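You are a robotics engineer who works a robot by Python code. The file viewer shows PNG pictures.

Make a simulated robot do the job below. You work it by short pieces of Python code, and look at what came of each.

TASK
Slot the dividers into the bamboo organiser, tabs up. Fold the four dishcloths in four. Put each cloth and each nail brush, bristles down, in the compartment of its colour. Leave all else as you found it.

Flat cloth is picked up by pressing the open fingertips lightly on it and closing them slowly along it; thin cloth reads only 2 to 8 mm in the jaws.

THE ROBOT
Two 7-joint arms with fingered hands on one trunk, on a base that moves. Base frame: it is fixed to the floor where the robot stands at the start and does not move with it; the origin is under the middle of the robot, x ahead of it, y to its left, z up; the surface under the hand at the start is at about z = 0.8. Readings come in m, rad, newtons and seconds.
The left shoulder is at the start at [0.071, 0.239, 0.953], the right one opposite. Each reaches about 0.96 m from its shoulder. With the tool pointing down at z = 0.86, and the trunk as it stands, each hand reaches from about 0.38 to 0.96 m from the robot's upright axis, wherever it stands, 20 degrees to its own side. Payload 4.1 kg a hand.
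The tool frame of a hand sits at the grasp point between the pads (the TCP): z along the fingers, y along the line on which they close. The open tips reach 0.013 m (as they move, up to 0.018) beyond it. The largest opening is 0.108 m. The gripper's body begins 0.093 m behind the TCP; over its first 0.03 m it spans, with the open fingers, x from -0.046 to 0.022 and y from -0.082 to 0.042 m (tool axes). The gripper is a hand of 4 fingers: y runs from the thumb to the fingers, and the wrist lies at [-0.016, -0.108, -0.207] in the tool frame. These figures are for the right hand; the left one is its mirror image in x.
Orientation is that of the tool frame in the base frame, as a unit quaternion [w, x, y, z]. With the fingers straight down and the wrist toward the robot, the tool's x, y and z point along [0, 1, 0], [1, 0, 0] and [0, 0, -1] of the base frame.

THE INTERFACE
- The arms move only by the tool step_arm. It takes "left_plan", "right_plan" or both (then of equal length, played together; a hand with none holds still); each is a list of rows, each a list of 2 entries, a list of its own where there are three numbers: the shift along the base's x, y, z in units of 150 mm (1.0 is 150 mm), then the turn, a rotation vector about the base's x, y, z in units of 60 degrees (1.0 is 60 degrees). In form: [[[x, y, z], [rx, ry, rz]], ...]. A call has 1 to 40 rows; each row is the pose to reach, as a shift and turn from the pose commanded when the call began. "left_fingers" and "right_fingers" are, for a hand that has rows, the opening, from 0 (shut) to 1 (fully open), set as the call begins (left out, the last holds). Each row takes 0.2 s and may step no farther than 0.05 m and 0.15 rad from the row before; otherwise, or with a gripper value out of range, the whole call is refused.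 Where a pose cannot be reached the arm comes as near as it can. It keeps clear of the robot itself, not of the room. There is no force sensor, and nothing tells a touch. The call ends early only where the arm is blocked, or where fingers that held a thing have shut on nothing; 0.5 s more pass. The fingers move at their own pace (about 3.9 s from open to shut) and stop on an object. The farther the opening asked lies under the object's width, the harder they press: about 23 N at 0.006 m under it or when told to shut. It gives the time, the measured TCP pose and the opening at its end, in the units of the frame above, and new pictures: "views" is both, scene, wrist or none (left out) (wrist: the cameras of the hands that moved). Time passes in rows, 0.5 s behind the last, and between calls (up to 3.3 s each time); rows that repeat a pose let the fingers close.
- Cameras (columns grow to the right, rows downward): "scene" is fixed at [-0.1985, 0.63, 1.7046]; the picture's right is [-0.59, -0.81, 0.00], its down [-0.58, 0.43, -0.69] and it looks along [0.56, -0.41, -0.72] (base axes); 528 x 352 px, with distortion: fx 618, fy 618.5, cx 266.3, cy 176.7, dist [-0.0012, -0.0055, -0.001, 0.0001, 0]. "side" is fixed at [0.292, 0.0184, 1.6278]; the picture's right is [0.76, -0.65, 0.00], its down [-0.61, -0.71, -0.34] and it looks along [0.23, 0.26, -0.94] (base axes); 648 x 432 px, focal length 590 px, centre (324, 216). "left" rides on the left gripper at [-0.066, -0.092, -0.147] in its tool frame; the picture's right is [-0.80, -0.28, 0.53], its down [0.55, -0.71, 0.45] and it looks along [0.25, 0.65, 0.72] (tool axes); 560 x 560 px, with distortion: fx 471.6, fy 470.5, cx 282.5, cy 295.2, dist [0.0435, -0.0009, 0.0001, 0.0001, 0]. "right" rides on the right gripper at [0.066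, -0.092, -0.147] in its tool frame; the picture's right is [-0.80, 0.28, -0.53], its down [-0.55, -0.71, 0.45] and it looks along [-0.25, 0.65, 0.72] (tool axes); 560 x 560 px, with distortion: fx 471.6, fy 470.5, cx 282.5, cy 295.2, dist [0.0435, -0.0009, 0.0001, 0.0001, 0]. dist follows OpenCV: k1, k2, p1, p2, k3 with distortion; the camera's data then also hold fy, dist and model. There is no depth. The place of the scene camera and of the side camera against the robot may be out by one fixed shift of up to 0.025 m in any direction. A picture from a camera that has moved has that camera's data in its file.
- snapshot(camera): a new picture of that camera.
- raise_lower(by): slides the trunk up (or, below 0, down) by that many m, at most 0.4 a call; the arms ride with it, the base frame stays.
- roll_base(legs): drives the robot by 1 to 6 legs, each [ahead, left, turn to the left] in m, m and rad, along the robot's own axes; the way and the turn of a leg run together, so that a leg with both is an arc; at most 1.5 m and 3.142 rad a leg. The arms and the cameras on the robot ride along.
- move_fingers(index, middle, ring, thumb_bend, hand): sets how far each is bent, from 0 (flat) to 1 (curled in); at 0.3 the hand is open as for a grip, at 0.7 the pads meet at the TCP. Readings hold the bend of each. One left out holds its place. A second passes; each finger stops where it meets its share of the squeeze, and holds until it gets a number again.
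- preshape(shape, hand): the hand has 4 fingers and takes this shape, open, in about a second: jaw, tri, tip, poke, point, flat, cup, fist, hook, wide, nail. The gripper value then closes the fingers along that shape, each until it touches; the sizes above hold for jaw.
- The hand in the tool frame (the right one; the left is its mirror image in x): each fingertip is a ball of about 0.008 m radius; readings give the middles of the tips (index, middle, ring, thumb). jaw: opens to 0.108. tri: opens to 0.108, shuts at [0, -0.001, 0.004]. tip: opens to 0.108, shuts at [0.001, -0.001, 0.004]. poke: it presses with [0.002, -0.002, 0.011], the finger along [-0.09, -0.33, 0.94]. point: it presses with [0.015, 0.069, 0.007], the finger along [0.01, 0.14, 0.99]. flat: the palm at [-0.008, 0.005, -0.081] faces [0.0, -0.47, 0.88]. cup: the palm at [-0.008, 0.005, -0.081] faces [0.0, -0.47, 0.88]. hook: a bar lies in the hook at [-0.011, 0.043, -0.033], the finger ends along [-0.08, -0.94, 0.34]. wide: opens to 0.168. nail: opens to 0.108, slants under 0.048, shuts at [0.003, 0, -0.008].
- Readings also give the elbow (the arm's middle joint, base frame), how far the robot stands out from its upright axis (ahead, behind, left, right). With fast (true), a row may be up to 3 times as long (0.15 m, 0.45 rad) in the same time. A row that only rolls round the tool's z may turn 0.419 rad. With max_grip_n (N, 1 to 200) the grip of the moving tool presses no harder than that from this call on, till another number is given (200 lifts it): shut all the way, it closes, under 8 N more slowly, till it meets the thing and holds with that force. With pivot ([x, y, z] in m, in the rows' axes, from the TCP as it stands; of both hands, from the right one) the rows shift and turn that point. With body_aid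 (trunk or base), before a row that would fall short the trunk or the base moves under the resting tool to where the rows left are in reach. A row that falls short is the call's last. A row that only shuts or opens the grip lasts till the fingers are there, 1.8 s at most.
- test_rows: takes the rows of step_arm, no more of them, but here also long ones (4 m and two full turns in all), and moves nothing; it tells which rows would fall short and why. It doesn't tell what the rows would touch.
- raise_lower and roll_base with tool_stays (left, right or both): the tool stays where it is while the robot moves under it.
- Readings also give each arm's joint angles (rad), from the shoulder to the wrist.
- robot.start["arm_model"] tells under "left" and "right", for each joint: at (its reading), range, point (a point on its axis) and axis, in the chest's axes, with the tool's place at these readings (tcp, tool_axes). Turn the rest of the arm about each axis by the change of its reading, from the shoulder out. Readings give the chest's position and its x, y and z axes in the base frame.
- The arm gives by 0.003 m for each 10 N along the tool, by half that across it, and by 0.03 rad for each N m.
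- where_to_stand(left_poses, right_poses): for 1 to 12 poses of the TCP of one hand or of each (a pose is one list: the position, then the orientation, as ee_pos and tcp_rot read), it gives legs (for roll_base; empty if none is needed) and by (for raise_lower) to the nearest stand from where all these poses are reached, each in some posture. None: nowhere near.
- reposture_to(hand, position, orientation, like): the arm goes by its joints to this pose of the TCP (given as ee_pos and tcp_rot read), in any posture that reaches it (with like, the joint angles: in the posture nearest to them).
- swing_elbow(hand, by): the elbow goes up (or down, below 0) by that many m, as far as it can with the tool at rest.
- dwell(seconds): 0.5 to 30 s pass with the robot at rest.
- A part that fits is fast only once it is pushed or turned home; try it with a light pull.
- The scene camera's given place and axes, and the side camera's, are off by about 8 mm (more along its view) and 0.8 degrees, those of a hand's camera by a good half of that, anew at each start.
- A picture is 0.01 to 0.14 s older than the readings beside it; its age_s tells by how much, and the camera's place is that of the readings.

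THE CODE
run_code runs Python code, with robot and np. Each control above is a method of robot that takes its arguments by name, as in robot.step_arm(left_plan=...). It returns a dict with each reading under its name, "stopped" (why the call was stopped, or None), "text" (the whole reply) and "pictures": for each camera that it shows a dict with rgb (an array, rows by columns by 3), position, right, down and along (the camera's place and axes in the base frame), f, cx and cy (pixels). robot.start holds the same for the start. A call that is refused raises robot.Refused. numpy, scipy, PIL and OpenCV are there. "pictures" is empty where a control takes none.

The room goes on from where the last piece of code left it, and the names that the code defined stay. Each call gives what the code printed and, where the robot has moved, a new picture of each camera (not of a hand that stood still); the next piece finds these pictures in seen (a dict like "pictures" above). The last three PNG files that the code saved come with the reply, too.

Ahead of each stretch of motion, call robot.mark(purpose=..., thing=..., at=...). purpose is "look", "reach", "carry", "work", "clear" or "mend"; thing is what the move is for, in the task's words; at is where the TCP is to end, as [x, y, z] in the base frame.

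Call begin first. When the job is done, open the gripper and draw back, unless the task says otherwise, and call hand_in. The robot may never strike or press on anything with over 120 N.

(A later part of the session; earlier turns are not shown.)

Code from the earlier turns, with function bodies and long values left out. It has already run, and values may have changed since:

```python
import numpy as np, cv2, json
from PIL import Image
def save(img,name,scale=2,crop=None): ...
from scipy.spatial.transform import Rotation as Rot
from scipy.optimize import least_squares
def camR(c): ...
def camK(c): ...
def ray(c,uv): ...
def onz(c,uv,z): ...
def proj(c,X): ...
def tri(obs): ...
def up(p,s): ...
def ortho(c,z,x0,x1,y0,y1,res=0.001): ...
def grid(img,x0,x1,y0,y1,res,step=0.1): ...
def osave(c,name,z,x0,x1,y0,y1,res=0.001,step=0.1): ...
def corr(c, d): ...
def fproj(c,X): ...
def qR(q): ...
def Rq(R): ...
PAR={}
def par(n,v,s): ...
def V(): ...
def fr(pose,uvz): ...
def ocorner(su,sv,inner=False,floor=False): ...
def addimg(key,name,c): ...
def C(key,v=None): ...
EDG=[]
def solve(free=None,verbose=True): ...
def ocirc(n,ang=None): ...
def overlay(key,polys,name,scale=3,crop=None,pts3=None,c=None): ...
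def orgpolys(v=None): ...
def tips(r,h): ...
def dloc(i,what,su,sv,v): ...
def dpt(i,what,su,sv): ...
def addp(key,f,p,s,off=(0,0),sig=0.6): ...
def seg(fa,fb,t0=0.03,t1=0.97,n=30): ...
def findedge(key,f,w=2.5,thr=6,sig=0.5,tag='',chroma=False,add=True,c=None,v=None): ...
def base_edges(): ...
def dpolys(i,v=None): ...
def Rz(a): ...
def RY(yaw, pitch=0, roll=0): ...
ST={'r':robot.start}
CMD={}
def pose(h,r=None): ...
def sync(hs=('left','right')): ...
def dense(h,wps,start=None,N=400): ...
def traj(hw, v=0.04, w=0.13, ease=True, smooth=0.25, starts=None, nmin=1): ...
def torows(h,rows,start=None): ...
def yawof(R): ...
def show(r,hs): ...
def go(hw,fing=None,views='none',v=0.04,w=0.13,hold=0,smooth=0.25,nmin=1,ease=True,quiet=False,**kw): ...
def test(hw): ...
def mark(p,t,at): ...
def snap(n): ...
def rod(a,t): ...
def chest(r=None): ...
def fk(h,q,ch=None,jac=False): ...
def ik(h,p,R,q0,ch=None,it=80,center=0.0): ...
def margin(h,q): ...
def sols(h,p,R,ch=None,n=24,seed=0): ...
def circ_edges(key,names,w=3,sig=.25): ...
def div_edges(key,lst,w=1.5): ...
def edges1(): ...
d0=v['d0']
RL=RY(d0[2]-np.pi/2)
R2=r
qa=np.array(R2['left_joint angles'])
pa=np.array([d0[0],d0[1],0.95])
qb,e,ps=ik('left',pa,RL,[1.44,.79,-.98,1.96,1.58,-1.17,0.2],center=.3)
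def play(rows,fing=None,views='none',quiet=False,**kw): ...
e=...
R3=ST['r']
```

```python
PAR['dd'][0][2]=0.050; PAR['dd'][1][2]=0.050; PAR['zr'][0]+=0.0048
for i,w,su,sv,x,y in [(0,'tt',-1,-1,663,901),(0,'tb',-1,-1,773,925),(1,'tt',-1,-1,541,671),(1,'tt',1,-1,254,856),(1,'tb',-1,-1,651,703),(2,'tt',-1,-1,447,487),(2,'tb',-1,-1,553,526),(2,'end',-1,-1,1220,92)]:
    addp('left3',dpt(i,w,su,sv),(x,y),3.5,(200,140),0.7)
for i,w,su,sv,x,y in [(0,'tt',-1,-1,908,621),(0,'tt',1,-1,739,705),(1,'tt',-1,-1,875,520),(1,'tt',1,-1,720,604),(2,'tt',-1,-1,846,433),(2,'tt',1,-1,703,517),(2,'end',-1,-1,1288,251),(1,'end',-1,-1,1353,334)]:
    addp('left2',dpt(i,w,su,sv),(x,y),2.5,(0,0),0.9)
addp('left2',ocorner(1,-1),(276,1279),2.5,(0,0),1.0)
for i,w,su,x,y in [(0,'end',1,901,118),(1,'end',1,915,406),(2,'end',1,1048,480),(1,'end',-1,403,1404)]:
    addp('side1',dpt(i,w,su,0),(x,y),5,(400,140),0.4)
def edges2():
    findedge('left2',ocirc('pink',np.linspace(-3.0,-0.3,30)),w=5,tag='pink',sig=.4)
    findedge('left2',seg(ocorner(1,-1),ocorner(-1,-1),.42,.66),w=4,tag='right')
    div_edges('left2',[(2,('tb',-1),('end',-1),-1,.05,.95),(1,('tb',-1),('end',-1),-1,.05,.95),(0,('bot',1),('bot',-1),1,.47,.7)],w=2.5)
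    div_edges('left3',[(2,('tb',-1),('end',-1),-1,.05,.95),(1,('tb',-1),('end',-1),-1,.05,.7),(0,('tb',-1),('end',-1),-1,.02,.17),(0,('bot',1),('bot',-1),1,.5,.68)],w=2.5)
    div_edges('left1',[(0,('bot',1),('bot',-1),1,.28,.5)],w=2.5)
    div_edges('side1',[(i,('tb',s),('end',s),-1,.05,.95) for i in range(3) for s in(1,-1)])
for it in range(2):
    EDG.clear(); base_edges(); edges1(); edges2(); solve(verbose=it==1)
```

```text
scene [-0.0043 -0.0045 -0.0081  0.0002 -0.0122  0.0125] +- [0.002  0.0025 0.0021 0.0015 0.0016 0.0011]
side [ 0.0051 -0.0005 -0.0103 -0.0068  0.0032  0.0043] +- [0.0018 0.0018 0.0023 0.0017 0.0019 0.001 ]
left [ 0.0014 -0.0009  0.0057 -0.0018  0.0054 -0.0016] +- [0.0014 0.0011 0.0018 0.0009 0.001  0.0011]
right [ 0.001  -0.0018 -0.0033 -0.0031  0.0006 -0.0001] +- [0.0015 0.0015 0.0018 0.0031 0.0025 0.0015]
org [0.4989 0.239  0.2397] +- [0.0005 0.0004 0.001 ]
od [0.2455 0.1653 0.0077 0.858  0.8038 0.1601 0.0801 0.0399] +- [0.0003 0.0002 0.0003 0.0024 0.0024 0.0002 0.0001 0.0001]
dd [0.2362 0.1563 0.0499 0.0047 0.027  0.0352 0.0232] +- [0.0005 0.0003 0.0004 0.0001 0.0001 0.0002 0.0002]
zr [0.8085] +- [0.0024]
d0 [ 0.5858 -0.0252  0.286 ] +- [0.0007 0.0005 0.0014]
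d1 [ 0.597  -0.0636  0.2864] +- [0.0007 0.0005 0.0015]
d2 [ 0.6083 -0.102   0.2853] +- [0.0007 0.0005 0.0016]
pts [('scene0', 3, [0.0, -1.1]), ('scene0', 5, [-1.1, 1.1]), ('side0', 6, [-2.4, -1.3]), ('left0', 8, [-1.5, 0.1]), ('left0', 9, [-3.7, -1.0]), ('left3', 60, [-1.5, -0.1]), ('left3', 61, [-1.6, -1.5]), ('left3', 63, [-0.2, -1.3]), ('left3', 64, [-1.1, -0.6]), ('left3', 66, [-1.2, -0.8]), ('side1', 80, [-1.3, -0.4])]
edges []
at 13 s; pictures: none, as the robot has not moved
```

```python
v=V(); d0=v['d0'].copy(); RL=RY(d0[2]-np.pi/2)
pg=np.array([d0[0],d0[1],0.8725])
mark('reach','long divider',pg)
r=go({'left':[([pg[0],pg[1],0.91],RL),(pg,RL,0.02)]},v=0.025)
if not r['bad']:
    r=play({'left':[CMD['left']]*3},fing={'left':0.0},views='wrist')
    print(r['left_fingertips'])
R4=r
```

```text
left pos [ 0.5861 -0.025   0.8735] err mm [0.3 0.2 1. ] rot err [ 0.001 -0.006  0.005] w 0.0195 bend [0.62, 0.63, 0.95, 0.63] q [1.504, 0.826, -1.061, 1.965, 1.607, -1.098, 0.208] elbow [0.437, 0.396, 1.015]
t 14.1 stopped None
left pos [ 0.5861 -0.0255  0.8728] err mm [ 0.3 -0.3  0.3] rot err [-0.001 -0.004  0.005] w 0.0 bend [0.7, 0.7, 1.0, 0.7] q [1.504, 0.824, -1.061, 1.965, 1.607, -1.098, 0.209] elbow [0.437, 0.396, 1.015]
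t 16.2 stopped None
[[-0.0094, 0.0078, 0.0041], [0.011, 0.0082, 0.003], [0.0271, -0.0057, -0.0695], [-0.0003, -0.0065, 0.0035]]
at 16 s; pictures: scene, left, side
```

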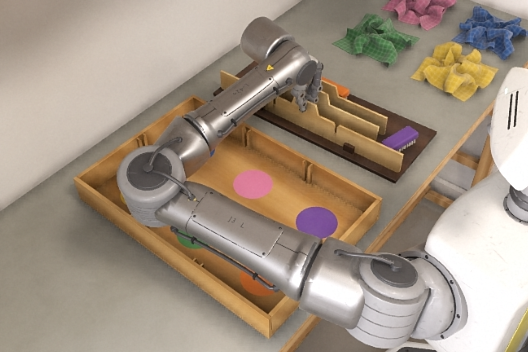

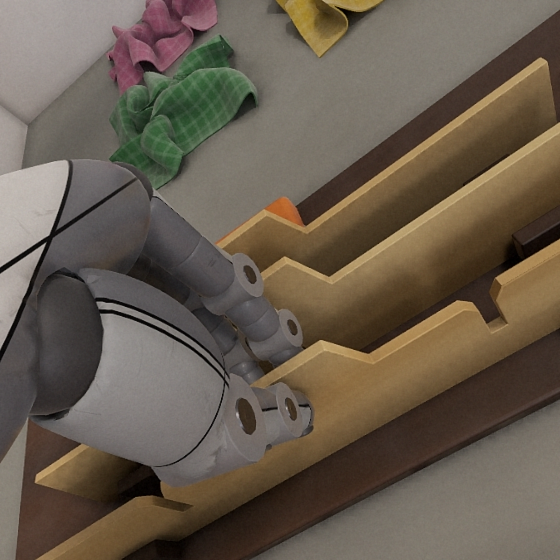

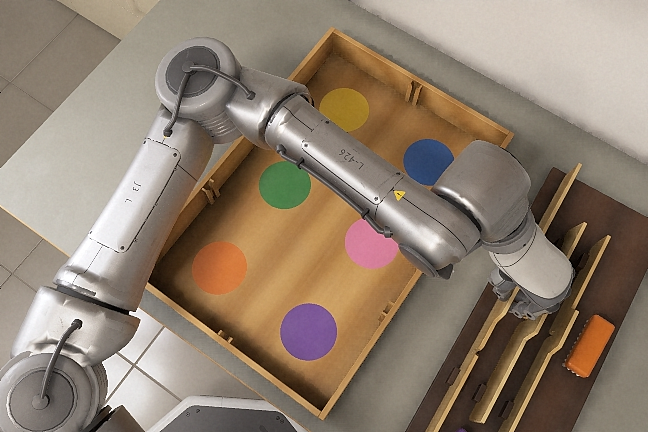

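```python
for n in seen: addimg(n+'4',n,seen[n])
og=v['org'].copy(); RO=RY(og[2]-np.pi/2)
mark('carry','long divider',[og[0],og[1],0.868])
r=go({'left':[([pg[0],pg[1],0.90],RL,0.015),([pg[0],pg[1],0.962],RL,0.025)]},views='wrist',smooth=0.1)
R5=r; print(r['left_fingertips'])
```

```text
left pos [ 0.586  -0.0249  0.9627] err mm [0.2 0.3 0.7] rot err [ 0.001 -0.004  0.003] w 0.0 bend [0.7, 0.7, 1.0, 0.7] q [1.632, 0.826, -0.965, 1.864, 1.763, -1.22, 0.176] elbow [0.434, 0.383, 1.062]
t 18.0 stopped None
[[-0.0094, 0.0078, 0.0041], [0.0086, 0.0081, 0.0043], [0.0266, -0.004, -0.0706], [-0.0003, -0.0065, 0.0035]]
at 18 s; pictures: scene, left, side
```

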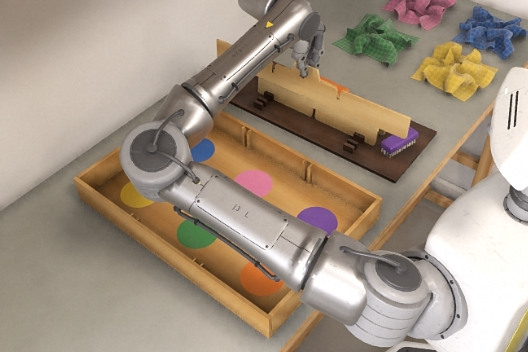

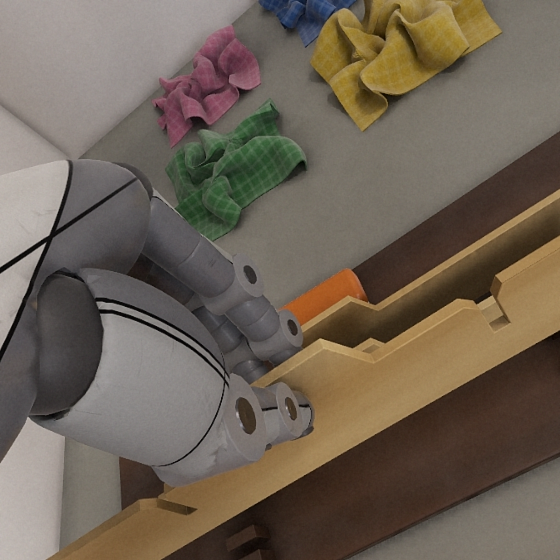

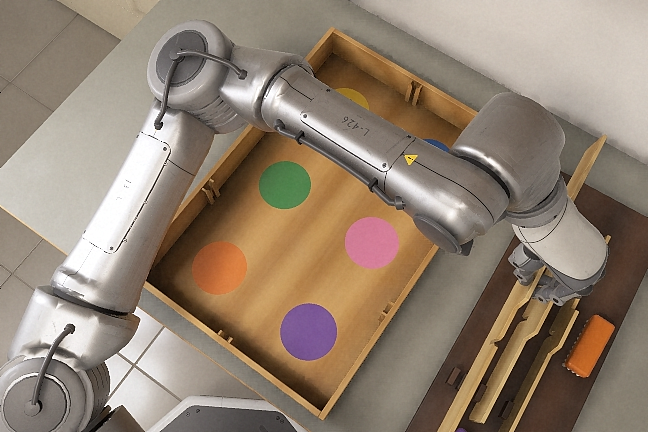

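```python
for n in seen: addimg(n+'5',n,seen[n])
def Tm(p,R):
    T=np.eye(4);T[:3,:3]=R;T[:3,3]=p;return T
def Th(r,h): return Tm(*pose(h,r))
def Tdiv(i,v=None):
    v=v or V(); d=v['d%d'%i]; return Tm([d[0],d[1],v['zr'][0]],Rz(d[2]))
def app(T,X): return np.atleast_2d(X)@T[:3,:3].T+T[:3,3]
def dT(x): return Tm(x[:3],Rot.from_rotvec(x[3:]).as_matrix())
def heldpolys(i,T):
    v=V(); o=[('bot',1),('end',1),('tb',1),('tt',1),('tt',-1),('tb',-1),('end',-1),('bot',-1),('bot',1)]
    return [app(T,np.array([dloc(i,w,su,sv,v) for w,su in o])) for sv in(1,-1)]
def fitheld(i,T0,edges,ptsl=(),w=2.5,its=3,prior=(.003,.003,.003,.04,.02,.02)):
    # edges: (key,(what,su),(what,su),sv,t0,t1) ; pts: (key,what,su,sv,uv)
    v=V(); x=np.zeros(6); cs={k:C(k) for k in set([e[0] for e in edges]+[p[0] for p in ptsl])}
    piv=Tm([0,0,0.06],np.eye(3)); ipiv=np.linalg.inv(piv)
    TT=lambda x:T0@piv@dT(x)@ipiv
    for it in range(its):
        obs=[]
        for key,a,b,sv,t0,t1 in edges:
            ts=np.linspace(t0,t1,14)[:,None]; Xl=dloc(i,*a,sv,v)*(1-ts)+dloc(i,*b,sv,v)*ts
            e=findedge(key,lambda vv:app(TT(x),Xl),w=w if it==0 else 1.5,add=False,c=cs[key],v=v)
            if e is None: continue
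            Xs=app(np.linalg.inv(TT(x)),e[1](v)); obs.append((key,Xs,e[2],e[3],(a,b,sv)))
        def res(x,split=False):
            r=[((fproj(cs[k],app(TT(x),Xs))-uv)*nn).sum(1) for k,Xs,uv,nn,_ in obs]
            rp=[fproj(cs[k],app(TT(x),dloc(i,wh,su,sv,v)))[0]-uv for k,wh,su,sv,uv in ptsl]
            if split: return r,rp
            wt=[1.0 if not o[0].startswith(('left','right')) else 0.5 for o in obs]
            return np.concatenate([a*b for a,b in zip(r,wt)]+[p*2 for p in rp]+[x/np.array(prior)])
        x=least_squares(res,x,x_scale=.001,loss='soft_l1',f_scale=0.7).x
    r,rp=res(x,True); print('delta',x); print([(o[0],o[4],round(float(np.median(a)),2),round(float(a.std()),2)) for o,a in zip(obs,r)],[np.round(p,1) for p in rp])
    return TT(x)
G0=np.linalg.inv(Th(R4,'left'))@Tdiv(0)
T5=Th(R5,'left')@G0
overlay('left5',heldpolys(0,T5),'a.png',2.5,(0,150,560,560))
overlay('side5',heldpolys(0,T5),'b.png',4,(400,110,648,432))
overlay('scene5',heldpolys(0,T5),'c.png',6,(200,20,450,180))
r=test({'left':[([og[0],og[1],0.95],RO),([og[0],og[1],0.868],RO)]})
```

```text
every row is in reach
left fingertips at the last pose, as now bent (base frame): [[0.491, 0.229, 0.865], [0.509, 0.234, 0.865], [0.524, 0.25, 0.94], [0.496, 0.246, 0.866]]
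at 18 s; pictures: scene, side, a.png, b.png, c.png
```

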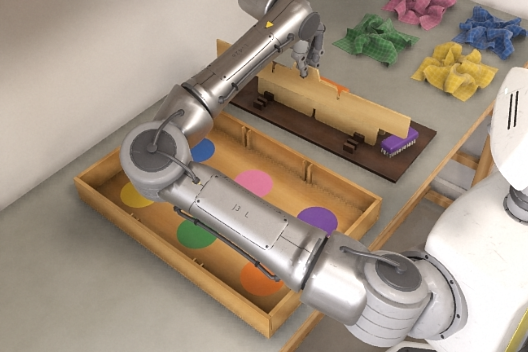

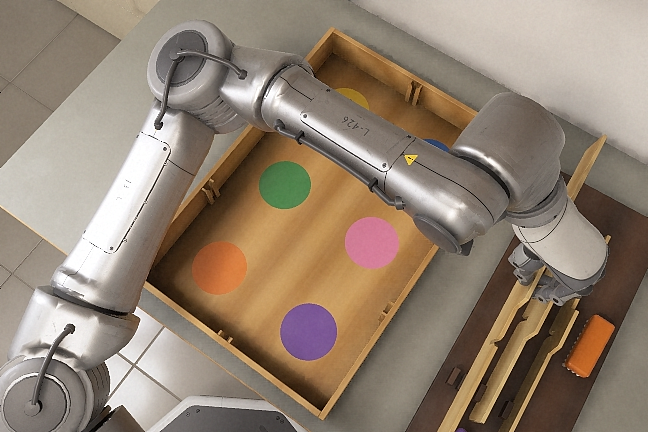

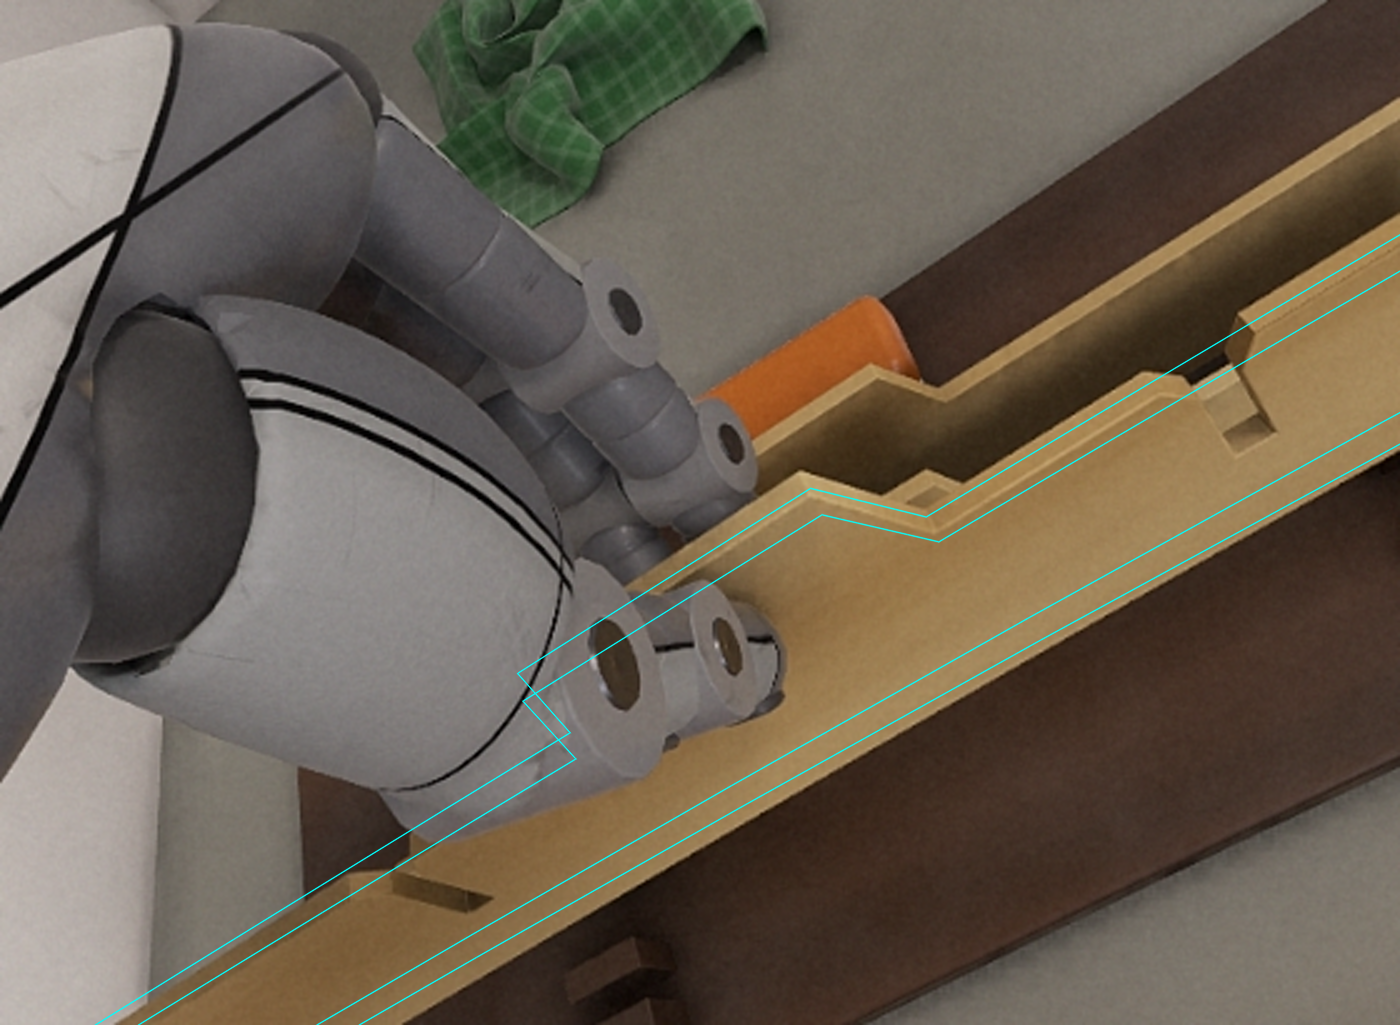

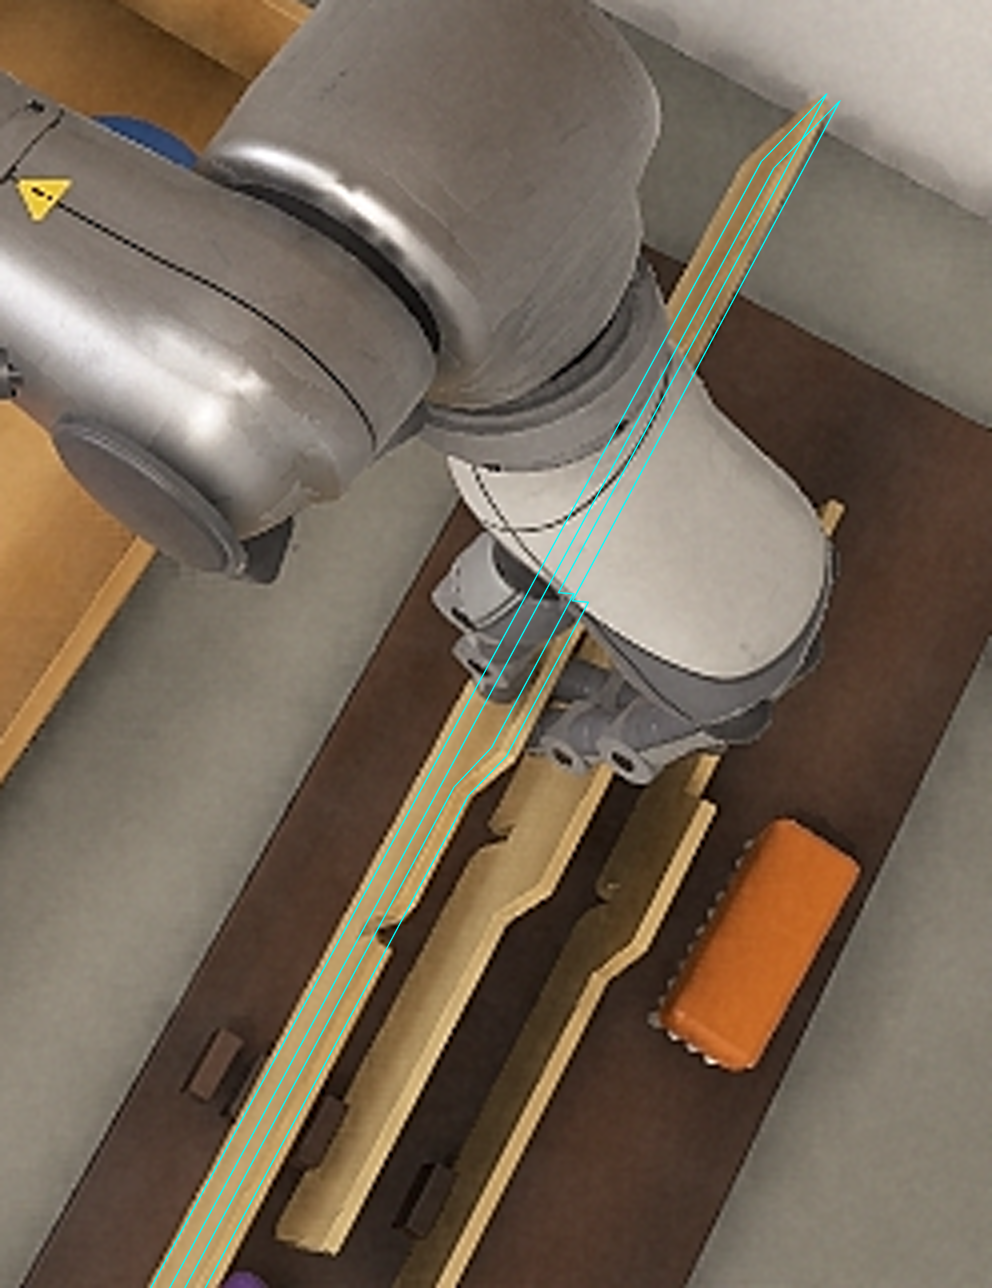

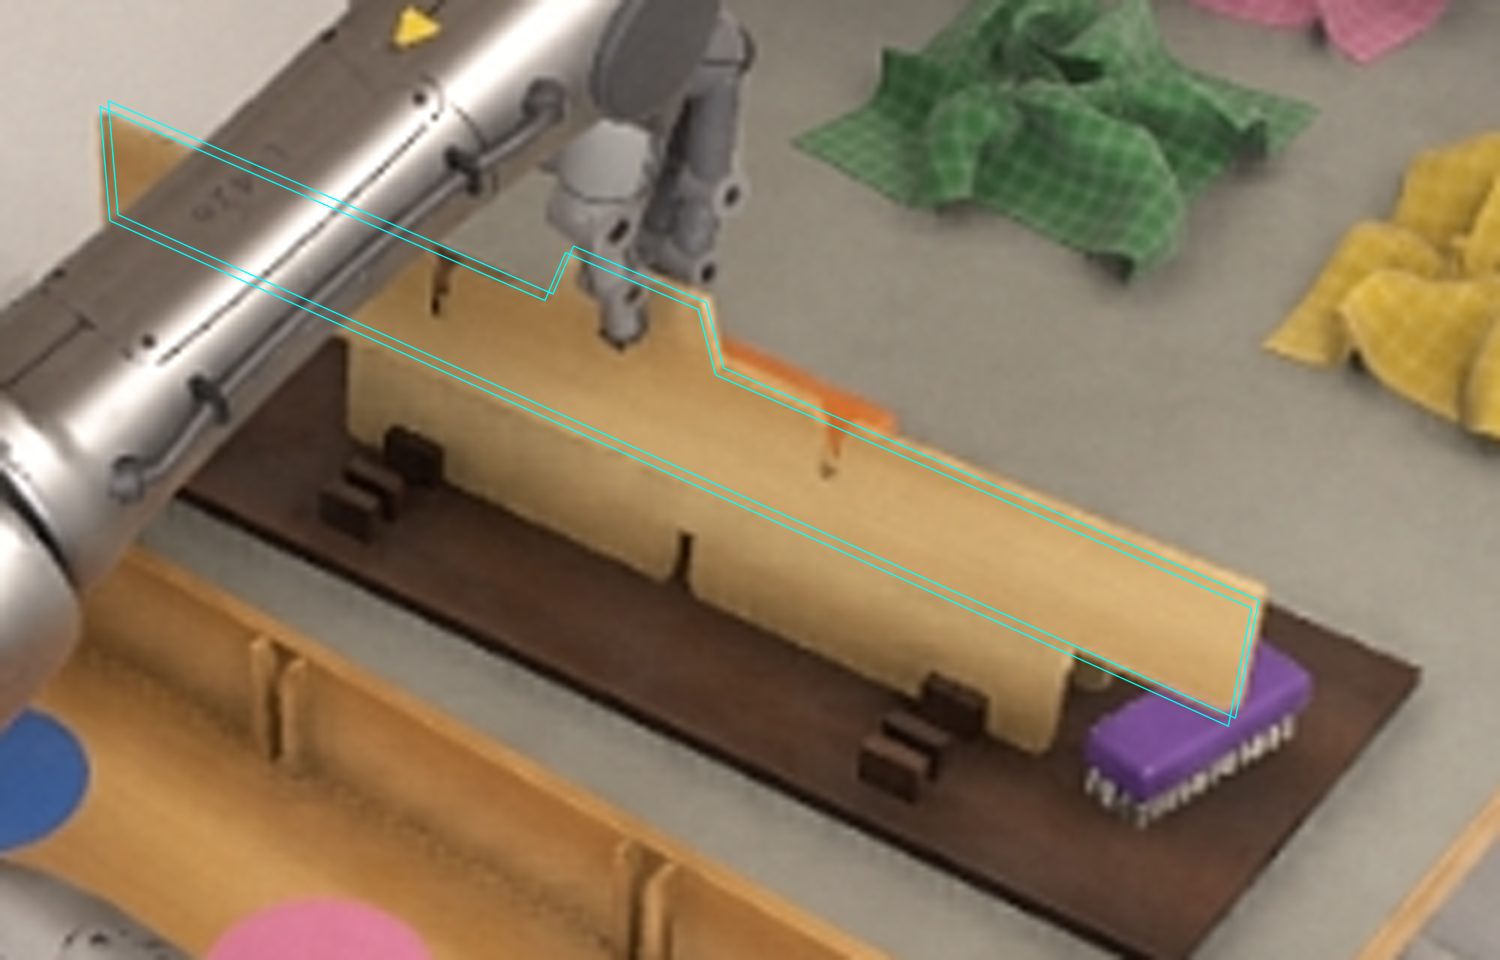

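```python
E5=[('left5',('bot',1),('bot',-1),1,.36,.66),('left5',('tb',-1),('end',-1),-1,.27,.38),('left5',('tb',1),('end',1),-1,.32,.6),('left5',('tt',-1),('tt',1),-1,.02,.2),
('side5',('bot',1),('bot',-1),1,.04,.2),('side5',('bot',1),('bot',-1),1,.6,.93),('side5',('tb',1),('end',1),-1,.5,.97),('scene5',('tb',-1),('end',-1),-1,.4,.97),('scene5',('bot',-1),('end',-1),0,.2,.9),('scene5',('bot',1),('end',1),0,.2,.9)]
piv=Tm([0,0,0.06],np.eye(3))
T5i=T5@piv@dT(np.array([0,0,0,0.08,0.003,0.012]))@np.linalg.inv(piv)
T5f=fitheld(0,T5i,E5,[('left5','tt',-1,-1,up((804,472),2.5)+(0,150))],w=4)
G5=np.linalg.inv(Th(R5,'left'))@T5f
print(T5f[:3,3],Rot.from_matrix(T5f[:3,:3]).as_euler('ZYX'))
overlay('left5',heldpolys(0,T5f),'a.png',2.5,(0,150,560,560))
overlay('side5',heldpolys(0,T5f),'b.png',4,(400,110,648,432))
```

```text
delta [-0.0006 -0.0014  0.0007 -0.0048  0.0079 -0.0014]
[('left5', (('bot', 1), ('bot', -1), 1), 0.32, 0.07), ('left5', (('tb', -1), ('end', -1), -1), -0.2, 0.03), ('left5', (('tb', 1), ('end', 1), -1), 0.71, 0.14), ('left5', (('tt', -1), ('tt', 1), -1), -0.71, 0.05), ('side5', (('bot', 1), ('bot', -1), 1), 0.26, 0.45), ('side5', (('bot', 1), ('bot', -1), 1), -0.18, 0.09), ('side5', (('tb', 1), ('end', 1), -1), -0.24, 0.07), ('scene5', (('tb', -1), ('end', -1), -1), 0.02, 0.04), ('scene5', (('bot', -1), ('end', -1), 0), -0.52, 0.05), ('scene5', (('bot', 1), ('end', 1), 0), 0.53, 0.05)] [array([-0.1, -1. ])]
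[ 0.5836 -0.0219  0.8992] [0.2951 0.0102 0.0772]
at 18 s; pictures: a.png, b.png
```

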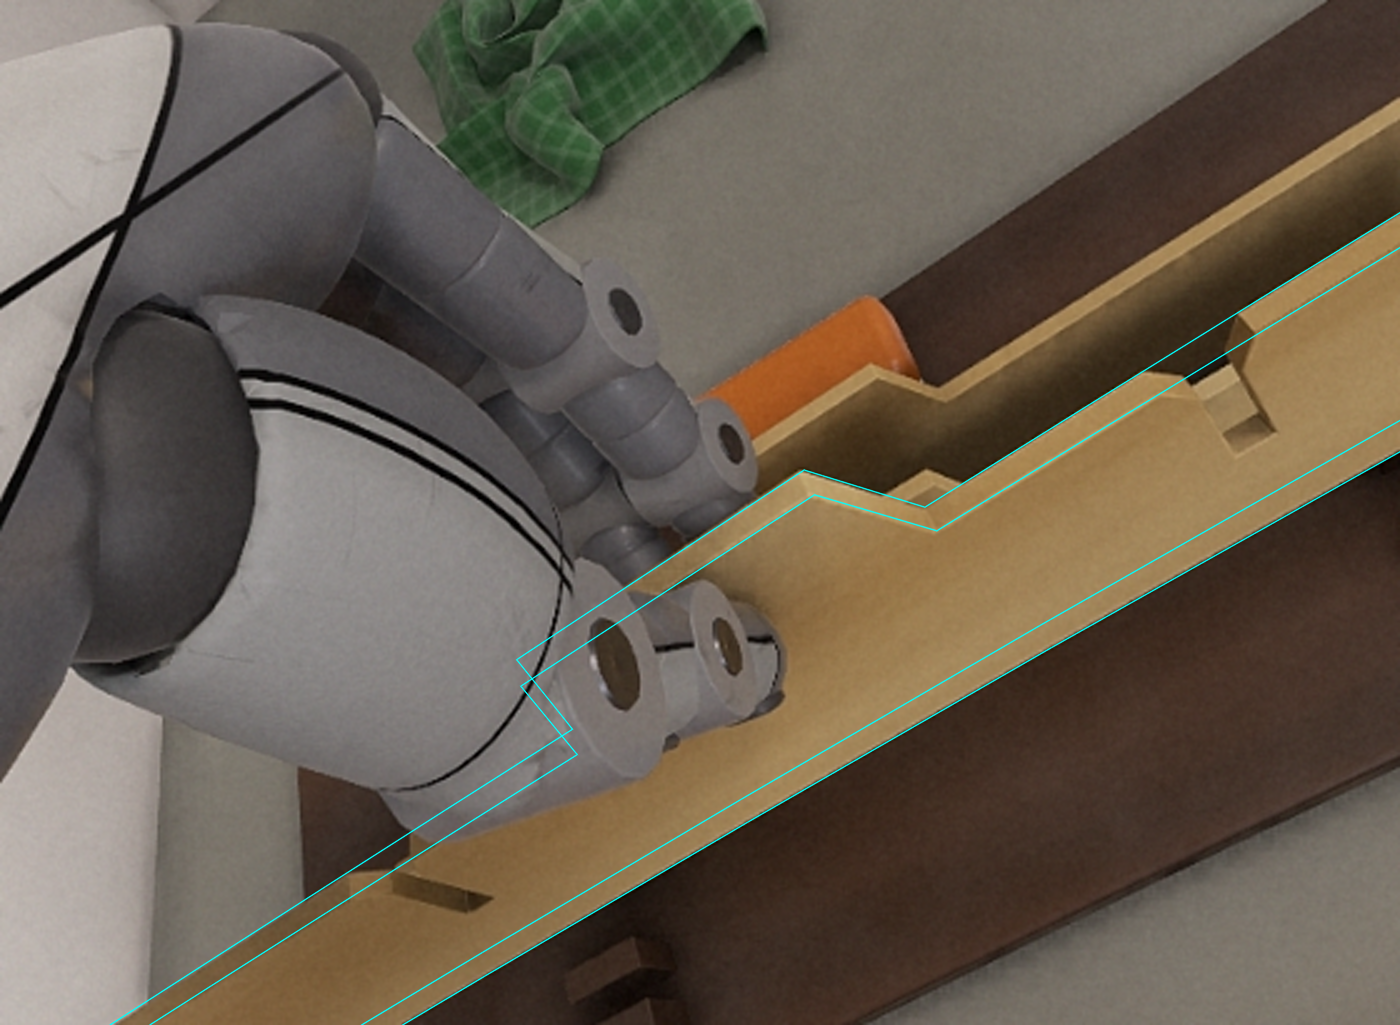

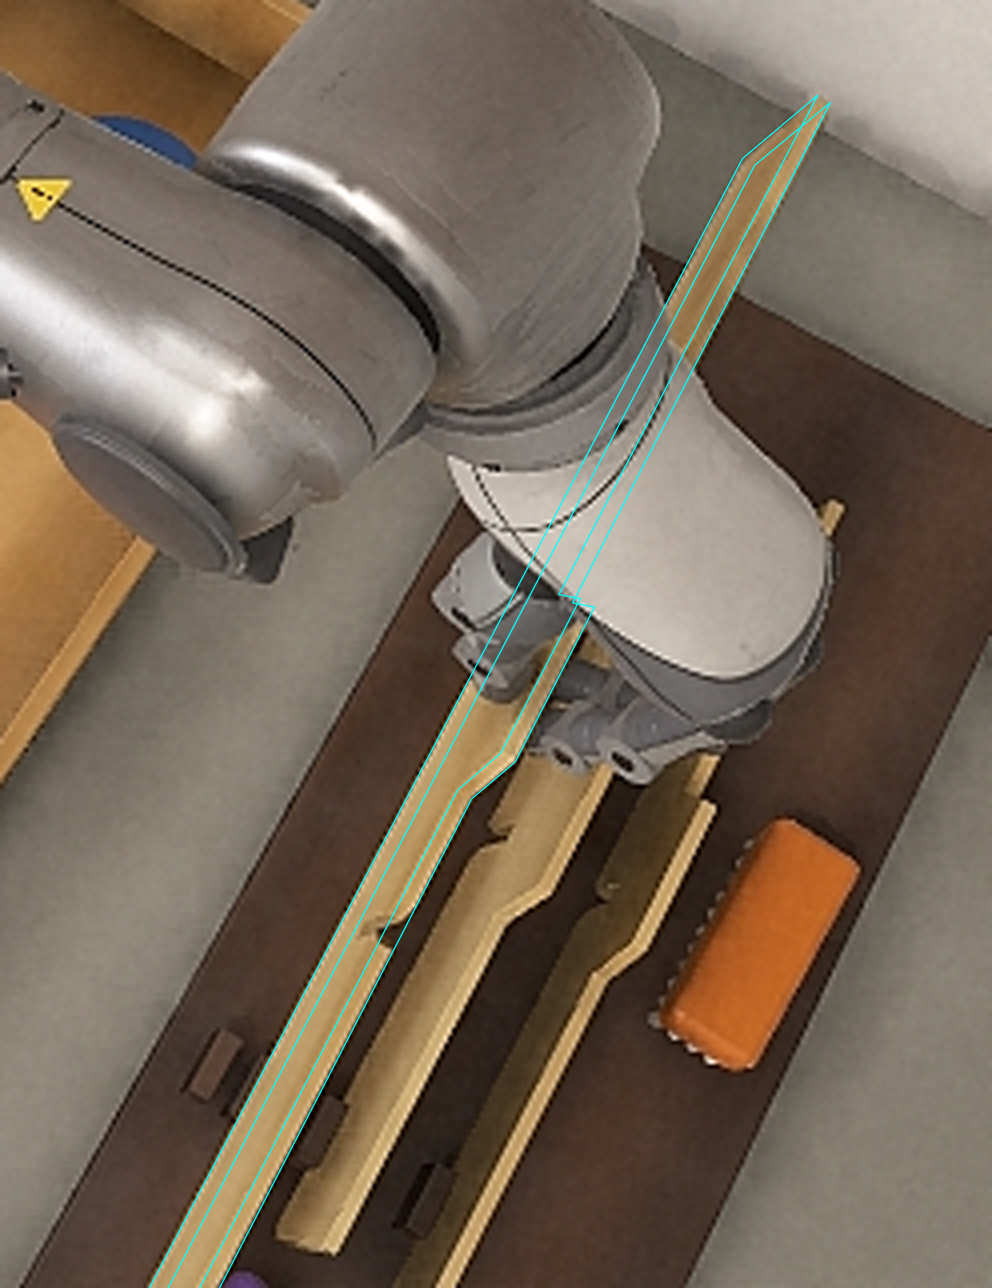

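```python
def handfor(Td,G):
    T=Td@np.linalg.inv(G); return T[:3,3],T[:3,:3]
Tgoal=lambda z:Tm([og[0],og[1],z],Rz(og[2]))
pA,RA=handfor(Tgoal(0.89),G5); pB,RB=handfor(Tgoal(0.866),G5)
r=go({'left':[(pA,RA),(pB,RB,0.015)]},views='wrist',v=0.035,hold=1)
R6=r
```

```text
left pos [0.4995 0.2405 0.931 ] err mm [0.2 0.1 1.4] rot err [-0.001 -0.     0.005] w 0.0 bend [0.7, 0.7, 1.0, 0.71] q [1.196, 1.543, -0.661, 2.173, 2.204, -1.15, -0.349] elbow [0.231, 0.584, 1.044]
t 21.6 stopped None
at 22 s; pictures: scene, left, side
```

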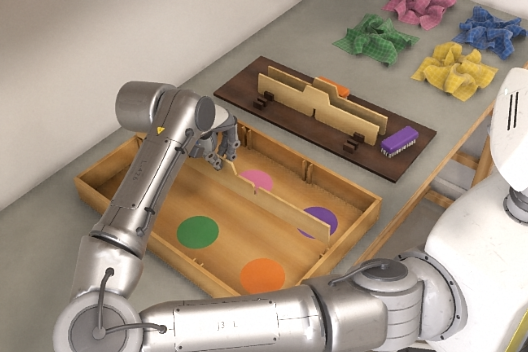

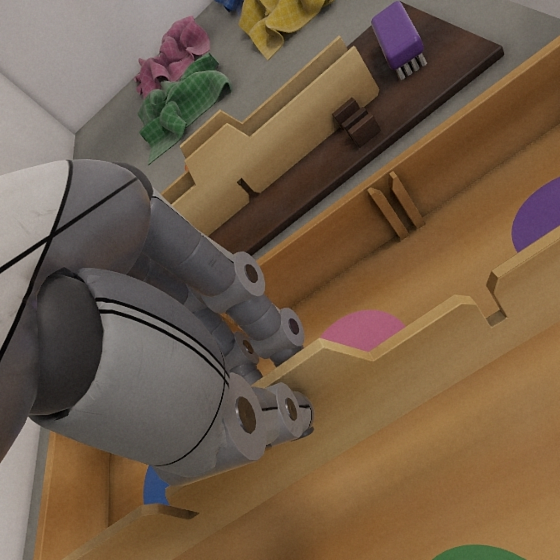

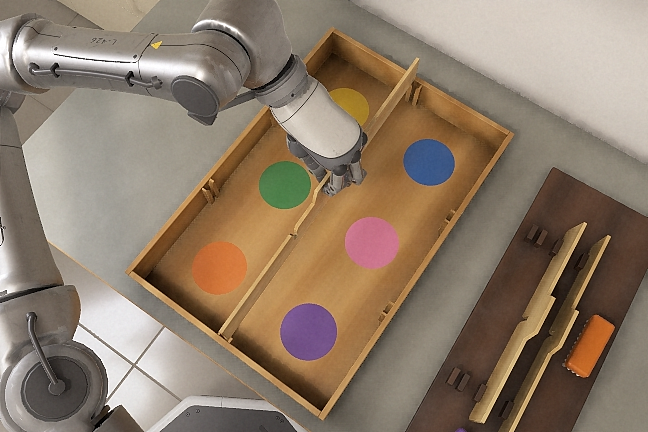

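```python
for n in seen: addimg(n+'6',n,seen[n])
T6=Th(R6,'left')@G5
def slotpolys(v=None,g=0.0033,rw=0.005,dp=0.008):
    v=v or V(); a,b,t,zt,zf,p,q,r=v['od']; P=[]
    for cu,cv,nu,nv in [(a-t,0,-1,0),(-(a-t),0,1,0),(p/2,b-t,0,-1),(p/2,-(b-t),0,1),(-p/2,b-t,0,-1),(-p/2,-(b-t),0,1)]:
        n=np.array([nu,nv,0.]); s=np.array([-nv,nu,0.]); c=np.array([cu,cv,0])
        for k in(1,-1):
            L_=[c+n*dp+s*k*g+[0,0,zf],c+n*dp+s*k*g+[0,0,zt-.011],c+n*dp+s*k*(g+.004)+[0,0,zt-.002],c+n*dp+s*k*(g+rw)+[0,0,zt-.002],c+n*dp+s*k*(g+rw)+[0,0,zf]]
            P.append(fr(v['org'],np.array(L_)))
    return P
def tile(names,out):
    ims=[np.array(Image.open(n)) for n in names]; H=max(i.shape[0] for i in ims)
    Image.fromarray(np.concatenate([np.pad(i,((0,H-i.shape[0]),(0,6),(0,0))) for i in ims],1)).save(out)
import os
def otile(specs,out):
    ns=[]
    for j,(key,polys,sc,crop) in enumerate(specs):
        overlay(key,polys,f'/tmp/t{j}.png',sc,crop); ns.append(f'/tmp/t{j}.png')
    tile(ns,out)
PP=heldpolys(0,T6)+slotpolys()+orgpolys()[:2]
otile([('side6',PP,10,(380,45,440,120)),('side6',PP,10,(200,290,270,365))],'a.png')
otile([('scene6',PP,10,(290,200,360,275)),('left6',slotpolys()+orgpolys()[:3],8,(350,150,440,250))],'b.png')
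otile([('left0',slotpolys(),8,(440,20,520,110)),('left1',slotpolys(),8,(380,100,460,190))],'c.png')
```

```text
at 22 s; pictures: t0.png, t1.png, c.png
```

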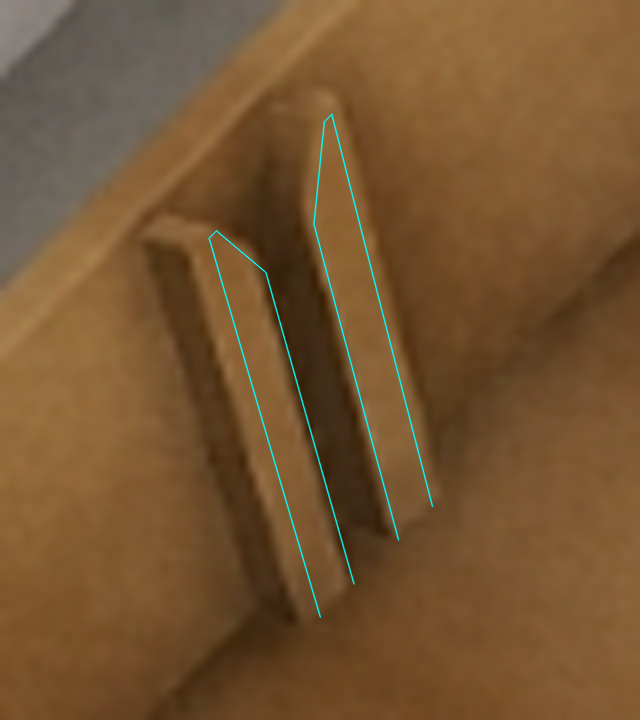

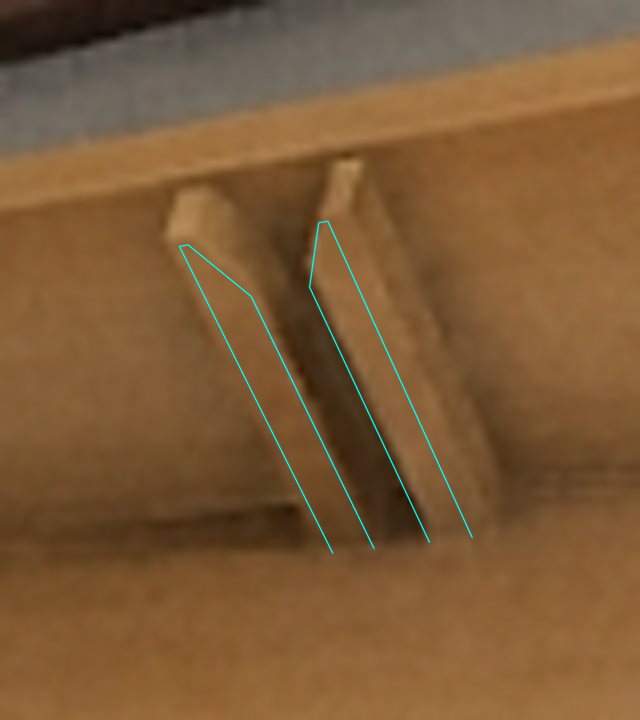

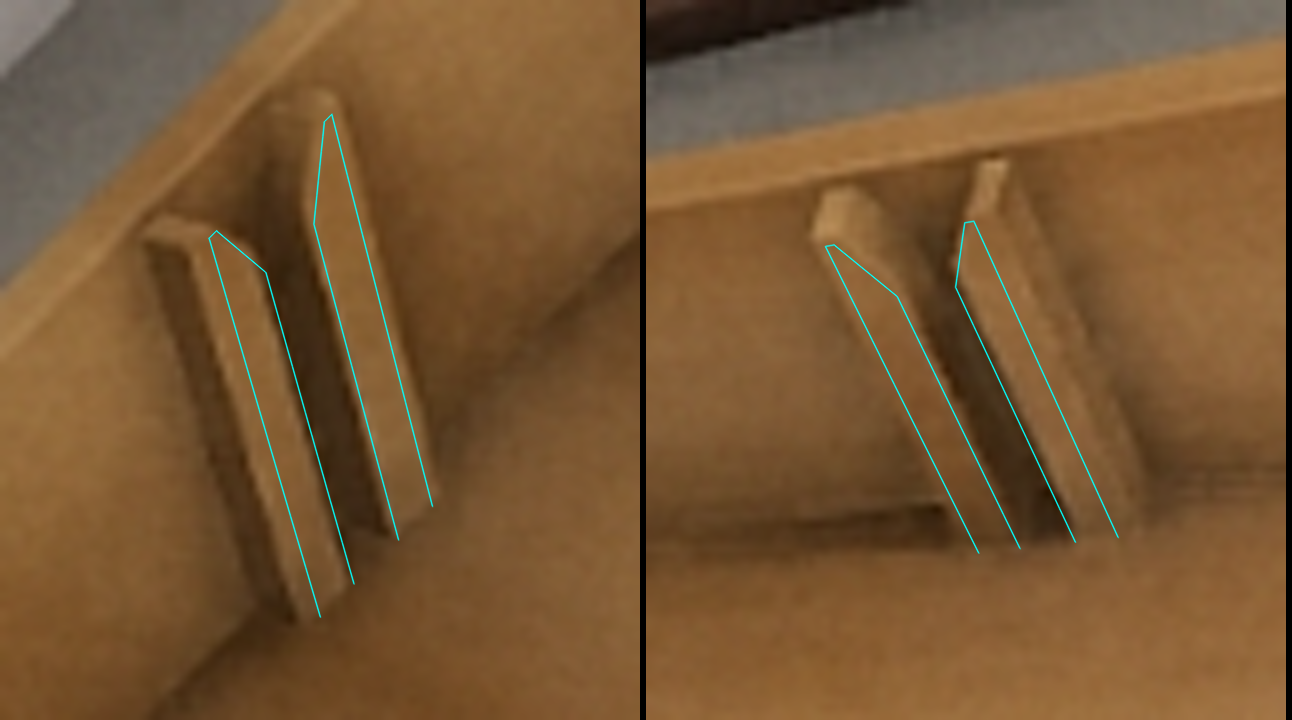

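```python
def ovimg(key,polys,scale=3,crop=None,pts3=None,c=None,col=(0,255,255)):
    c=c or C(key); img=c['rgb']; x0,y0=(crop[0],crop[1]) if crop else (0,0)
    if crop: img=img[crop[1]:crop[3],crop[0]:crop[2]]
    img=cv2.resize(img,None,fx=scale,fy=scale,interpolation=cv2.INTER_CUBIC)
    Rc=camR(c)
    for P in polys:
        P=np.array(P); Q=np.concatenate([np.linspace(P[i],P[i+1],16) for i in range(len(P)-1)])
        Y=(Q-c['position'])@Rc.T; ok=(Y[:,2]>0.02)&(np.hypot(Y[:,0],Y[:,1])<1.3*Y[:,2])
        uv=np.round(np.clip((fproj(c,Q)-[x0,y0]+.5)*scale-.5,-2e4,2e4)*16).astype(int)
        for j in range(len(Q)-1):
            if ok[j] and ok[j+1]: cv2.line(img,tuple(map(int,uv[j])),tuple(map(int,uv[j+1])),col,1,cv2.LINE_AA,4)
    if pts3 is not None:
        for p in np.clip((fproj(c,pts3)-[x0,y0]+.5)*scale-.5,-2e4,2e4): cv2.circle(img,tuple(map(int,np.round(p*16))),64,(255,0,0),1,cv2.LINE_AA,4)
    return img
def overlay(key,polys,name,scale=3,crop=None,pts3=None,c=None): Image.fromarray(ovimg(key,polys,scale,crop,pts3,c)).save(name)
def hcat(ims,out=None):
    H=max(i.shape[0] for i in ims); im=np.concatenate([np.pad(i,((0,H-i.shape[0]),(0,6),(0,0))) for i in ims],1)
    if out: Image.fromarray(im).save(out)
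    return im
def otile(specs,out): hcat([ovimg(*s) for s in specs],out)
PP=heldpolys(0,T6)+slotpolys(rw=.006,dp=.007)+orgpolys()[:2]
otile([('side6',PP,10,(380,45,440,120)),('side6',[],10,(380,45,440,120))],'a.png')
otile([('side6',PP,10,(200,290,270,365)),('side6',[],10,(200,290,270,365))],'b.png')
otile([('scene6',PP,10,(290,200,360,275)),('scene6',[],10,(290,200,360,275))],'c.png')
E6=[('left6',('tb',-1),('end',-1),-1,.27,.38),('left6',('tt',-1),('tt',1),-1,.02,.2),
('side6',('tb',-1),('end',-1),-1,.3,.9),('side6',('tb',-1),('end',-1),1,.3,.9),('side6',('tb',1),('end',1),1,.45,.97),('scene6',('tb',-1),('end',-1),-1,.3,.97),('scene6',('bot',-1),('end',-1),0,.2,.9),('scene6',('bot',1),('bot',-1),1,.6,.95)]
T6f=fitheld(0,T6,E6,w=1.5,prior=(.001,.001,.001,.01,.005,.005))
rel=np.linalg.inv(Tgoal(0))@T6f; print(rel[:3,3],Rot.from_matrix(rel[:3,:3]).as_euler('ZYX'))
```

```text
delta [-0.0014  0.0003  0.0012 -0.0201  0.0018 -0.0022]
[('left6', (('tt', -1), ('tt', 1), -1), -0.05, 0.15), ('side6', (('tb', -1), ('end', -1), -1), -0.37, 0.84), ('side6', (('tb', 1), ('end', 1), 1), -0.0, 0.58), ('scene6', (('tb', -1), ('end', -1), -1), -0.55, 0.65), ('scene6', (('bot', -1), ('end', -1), 0), -0.22, 0.04), ('scene6', (('bot', 1), ('bot', -1), 1), 0.55, 0.48)] []
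[-0.0013 -0.001   0.8686] [ 0.0026  0.0017 -0.0207]
at 22 s; pictures: a.png, b.png, c.png
```

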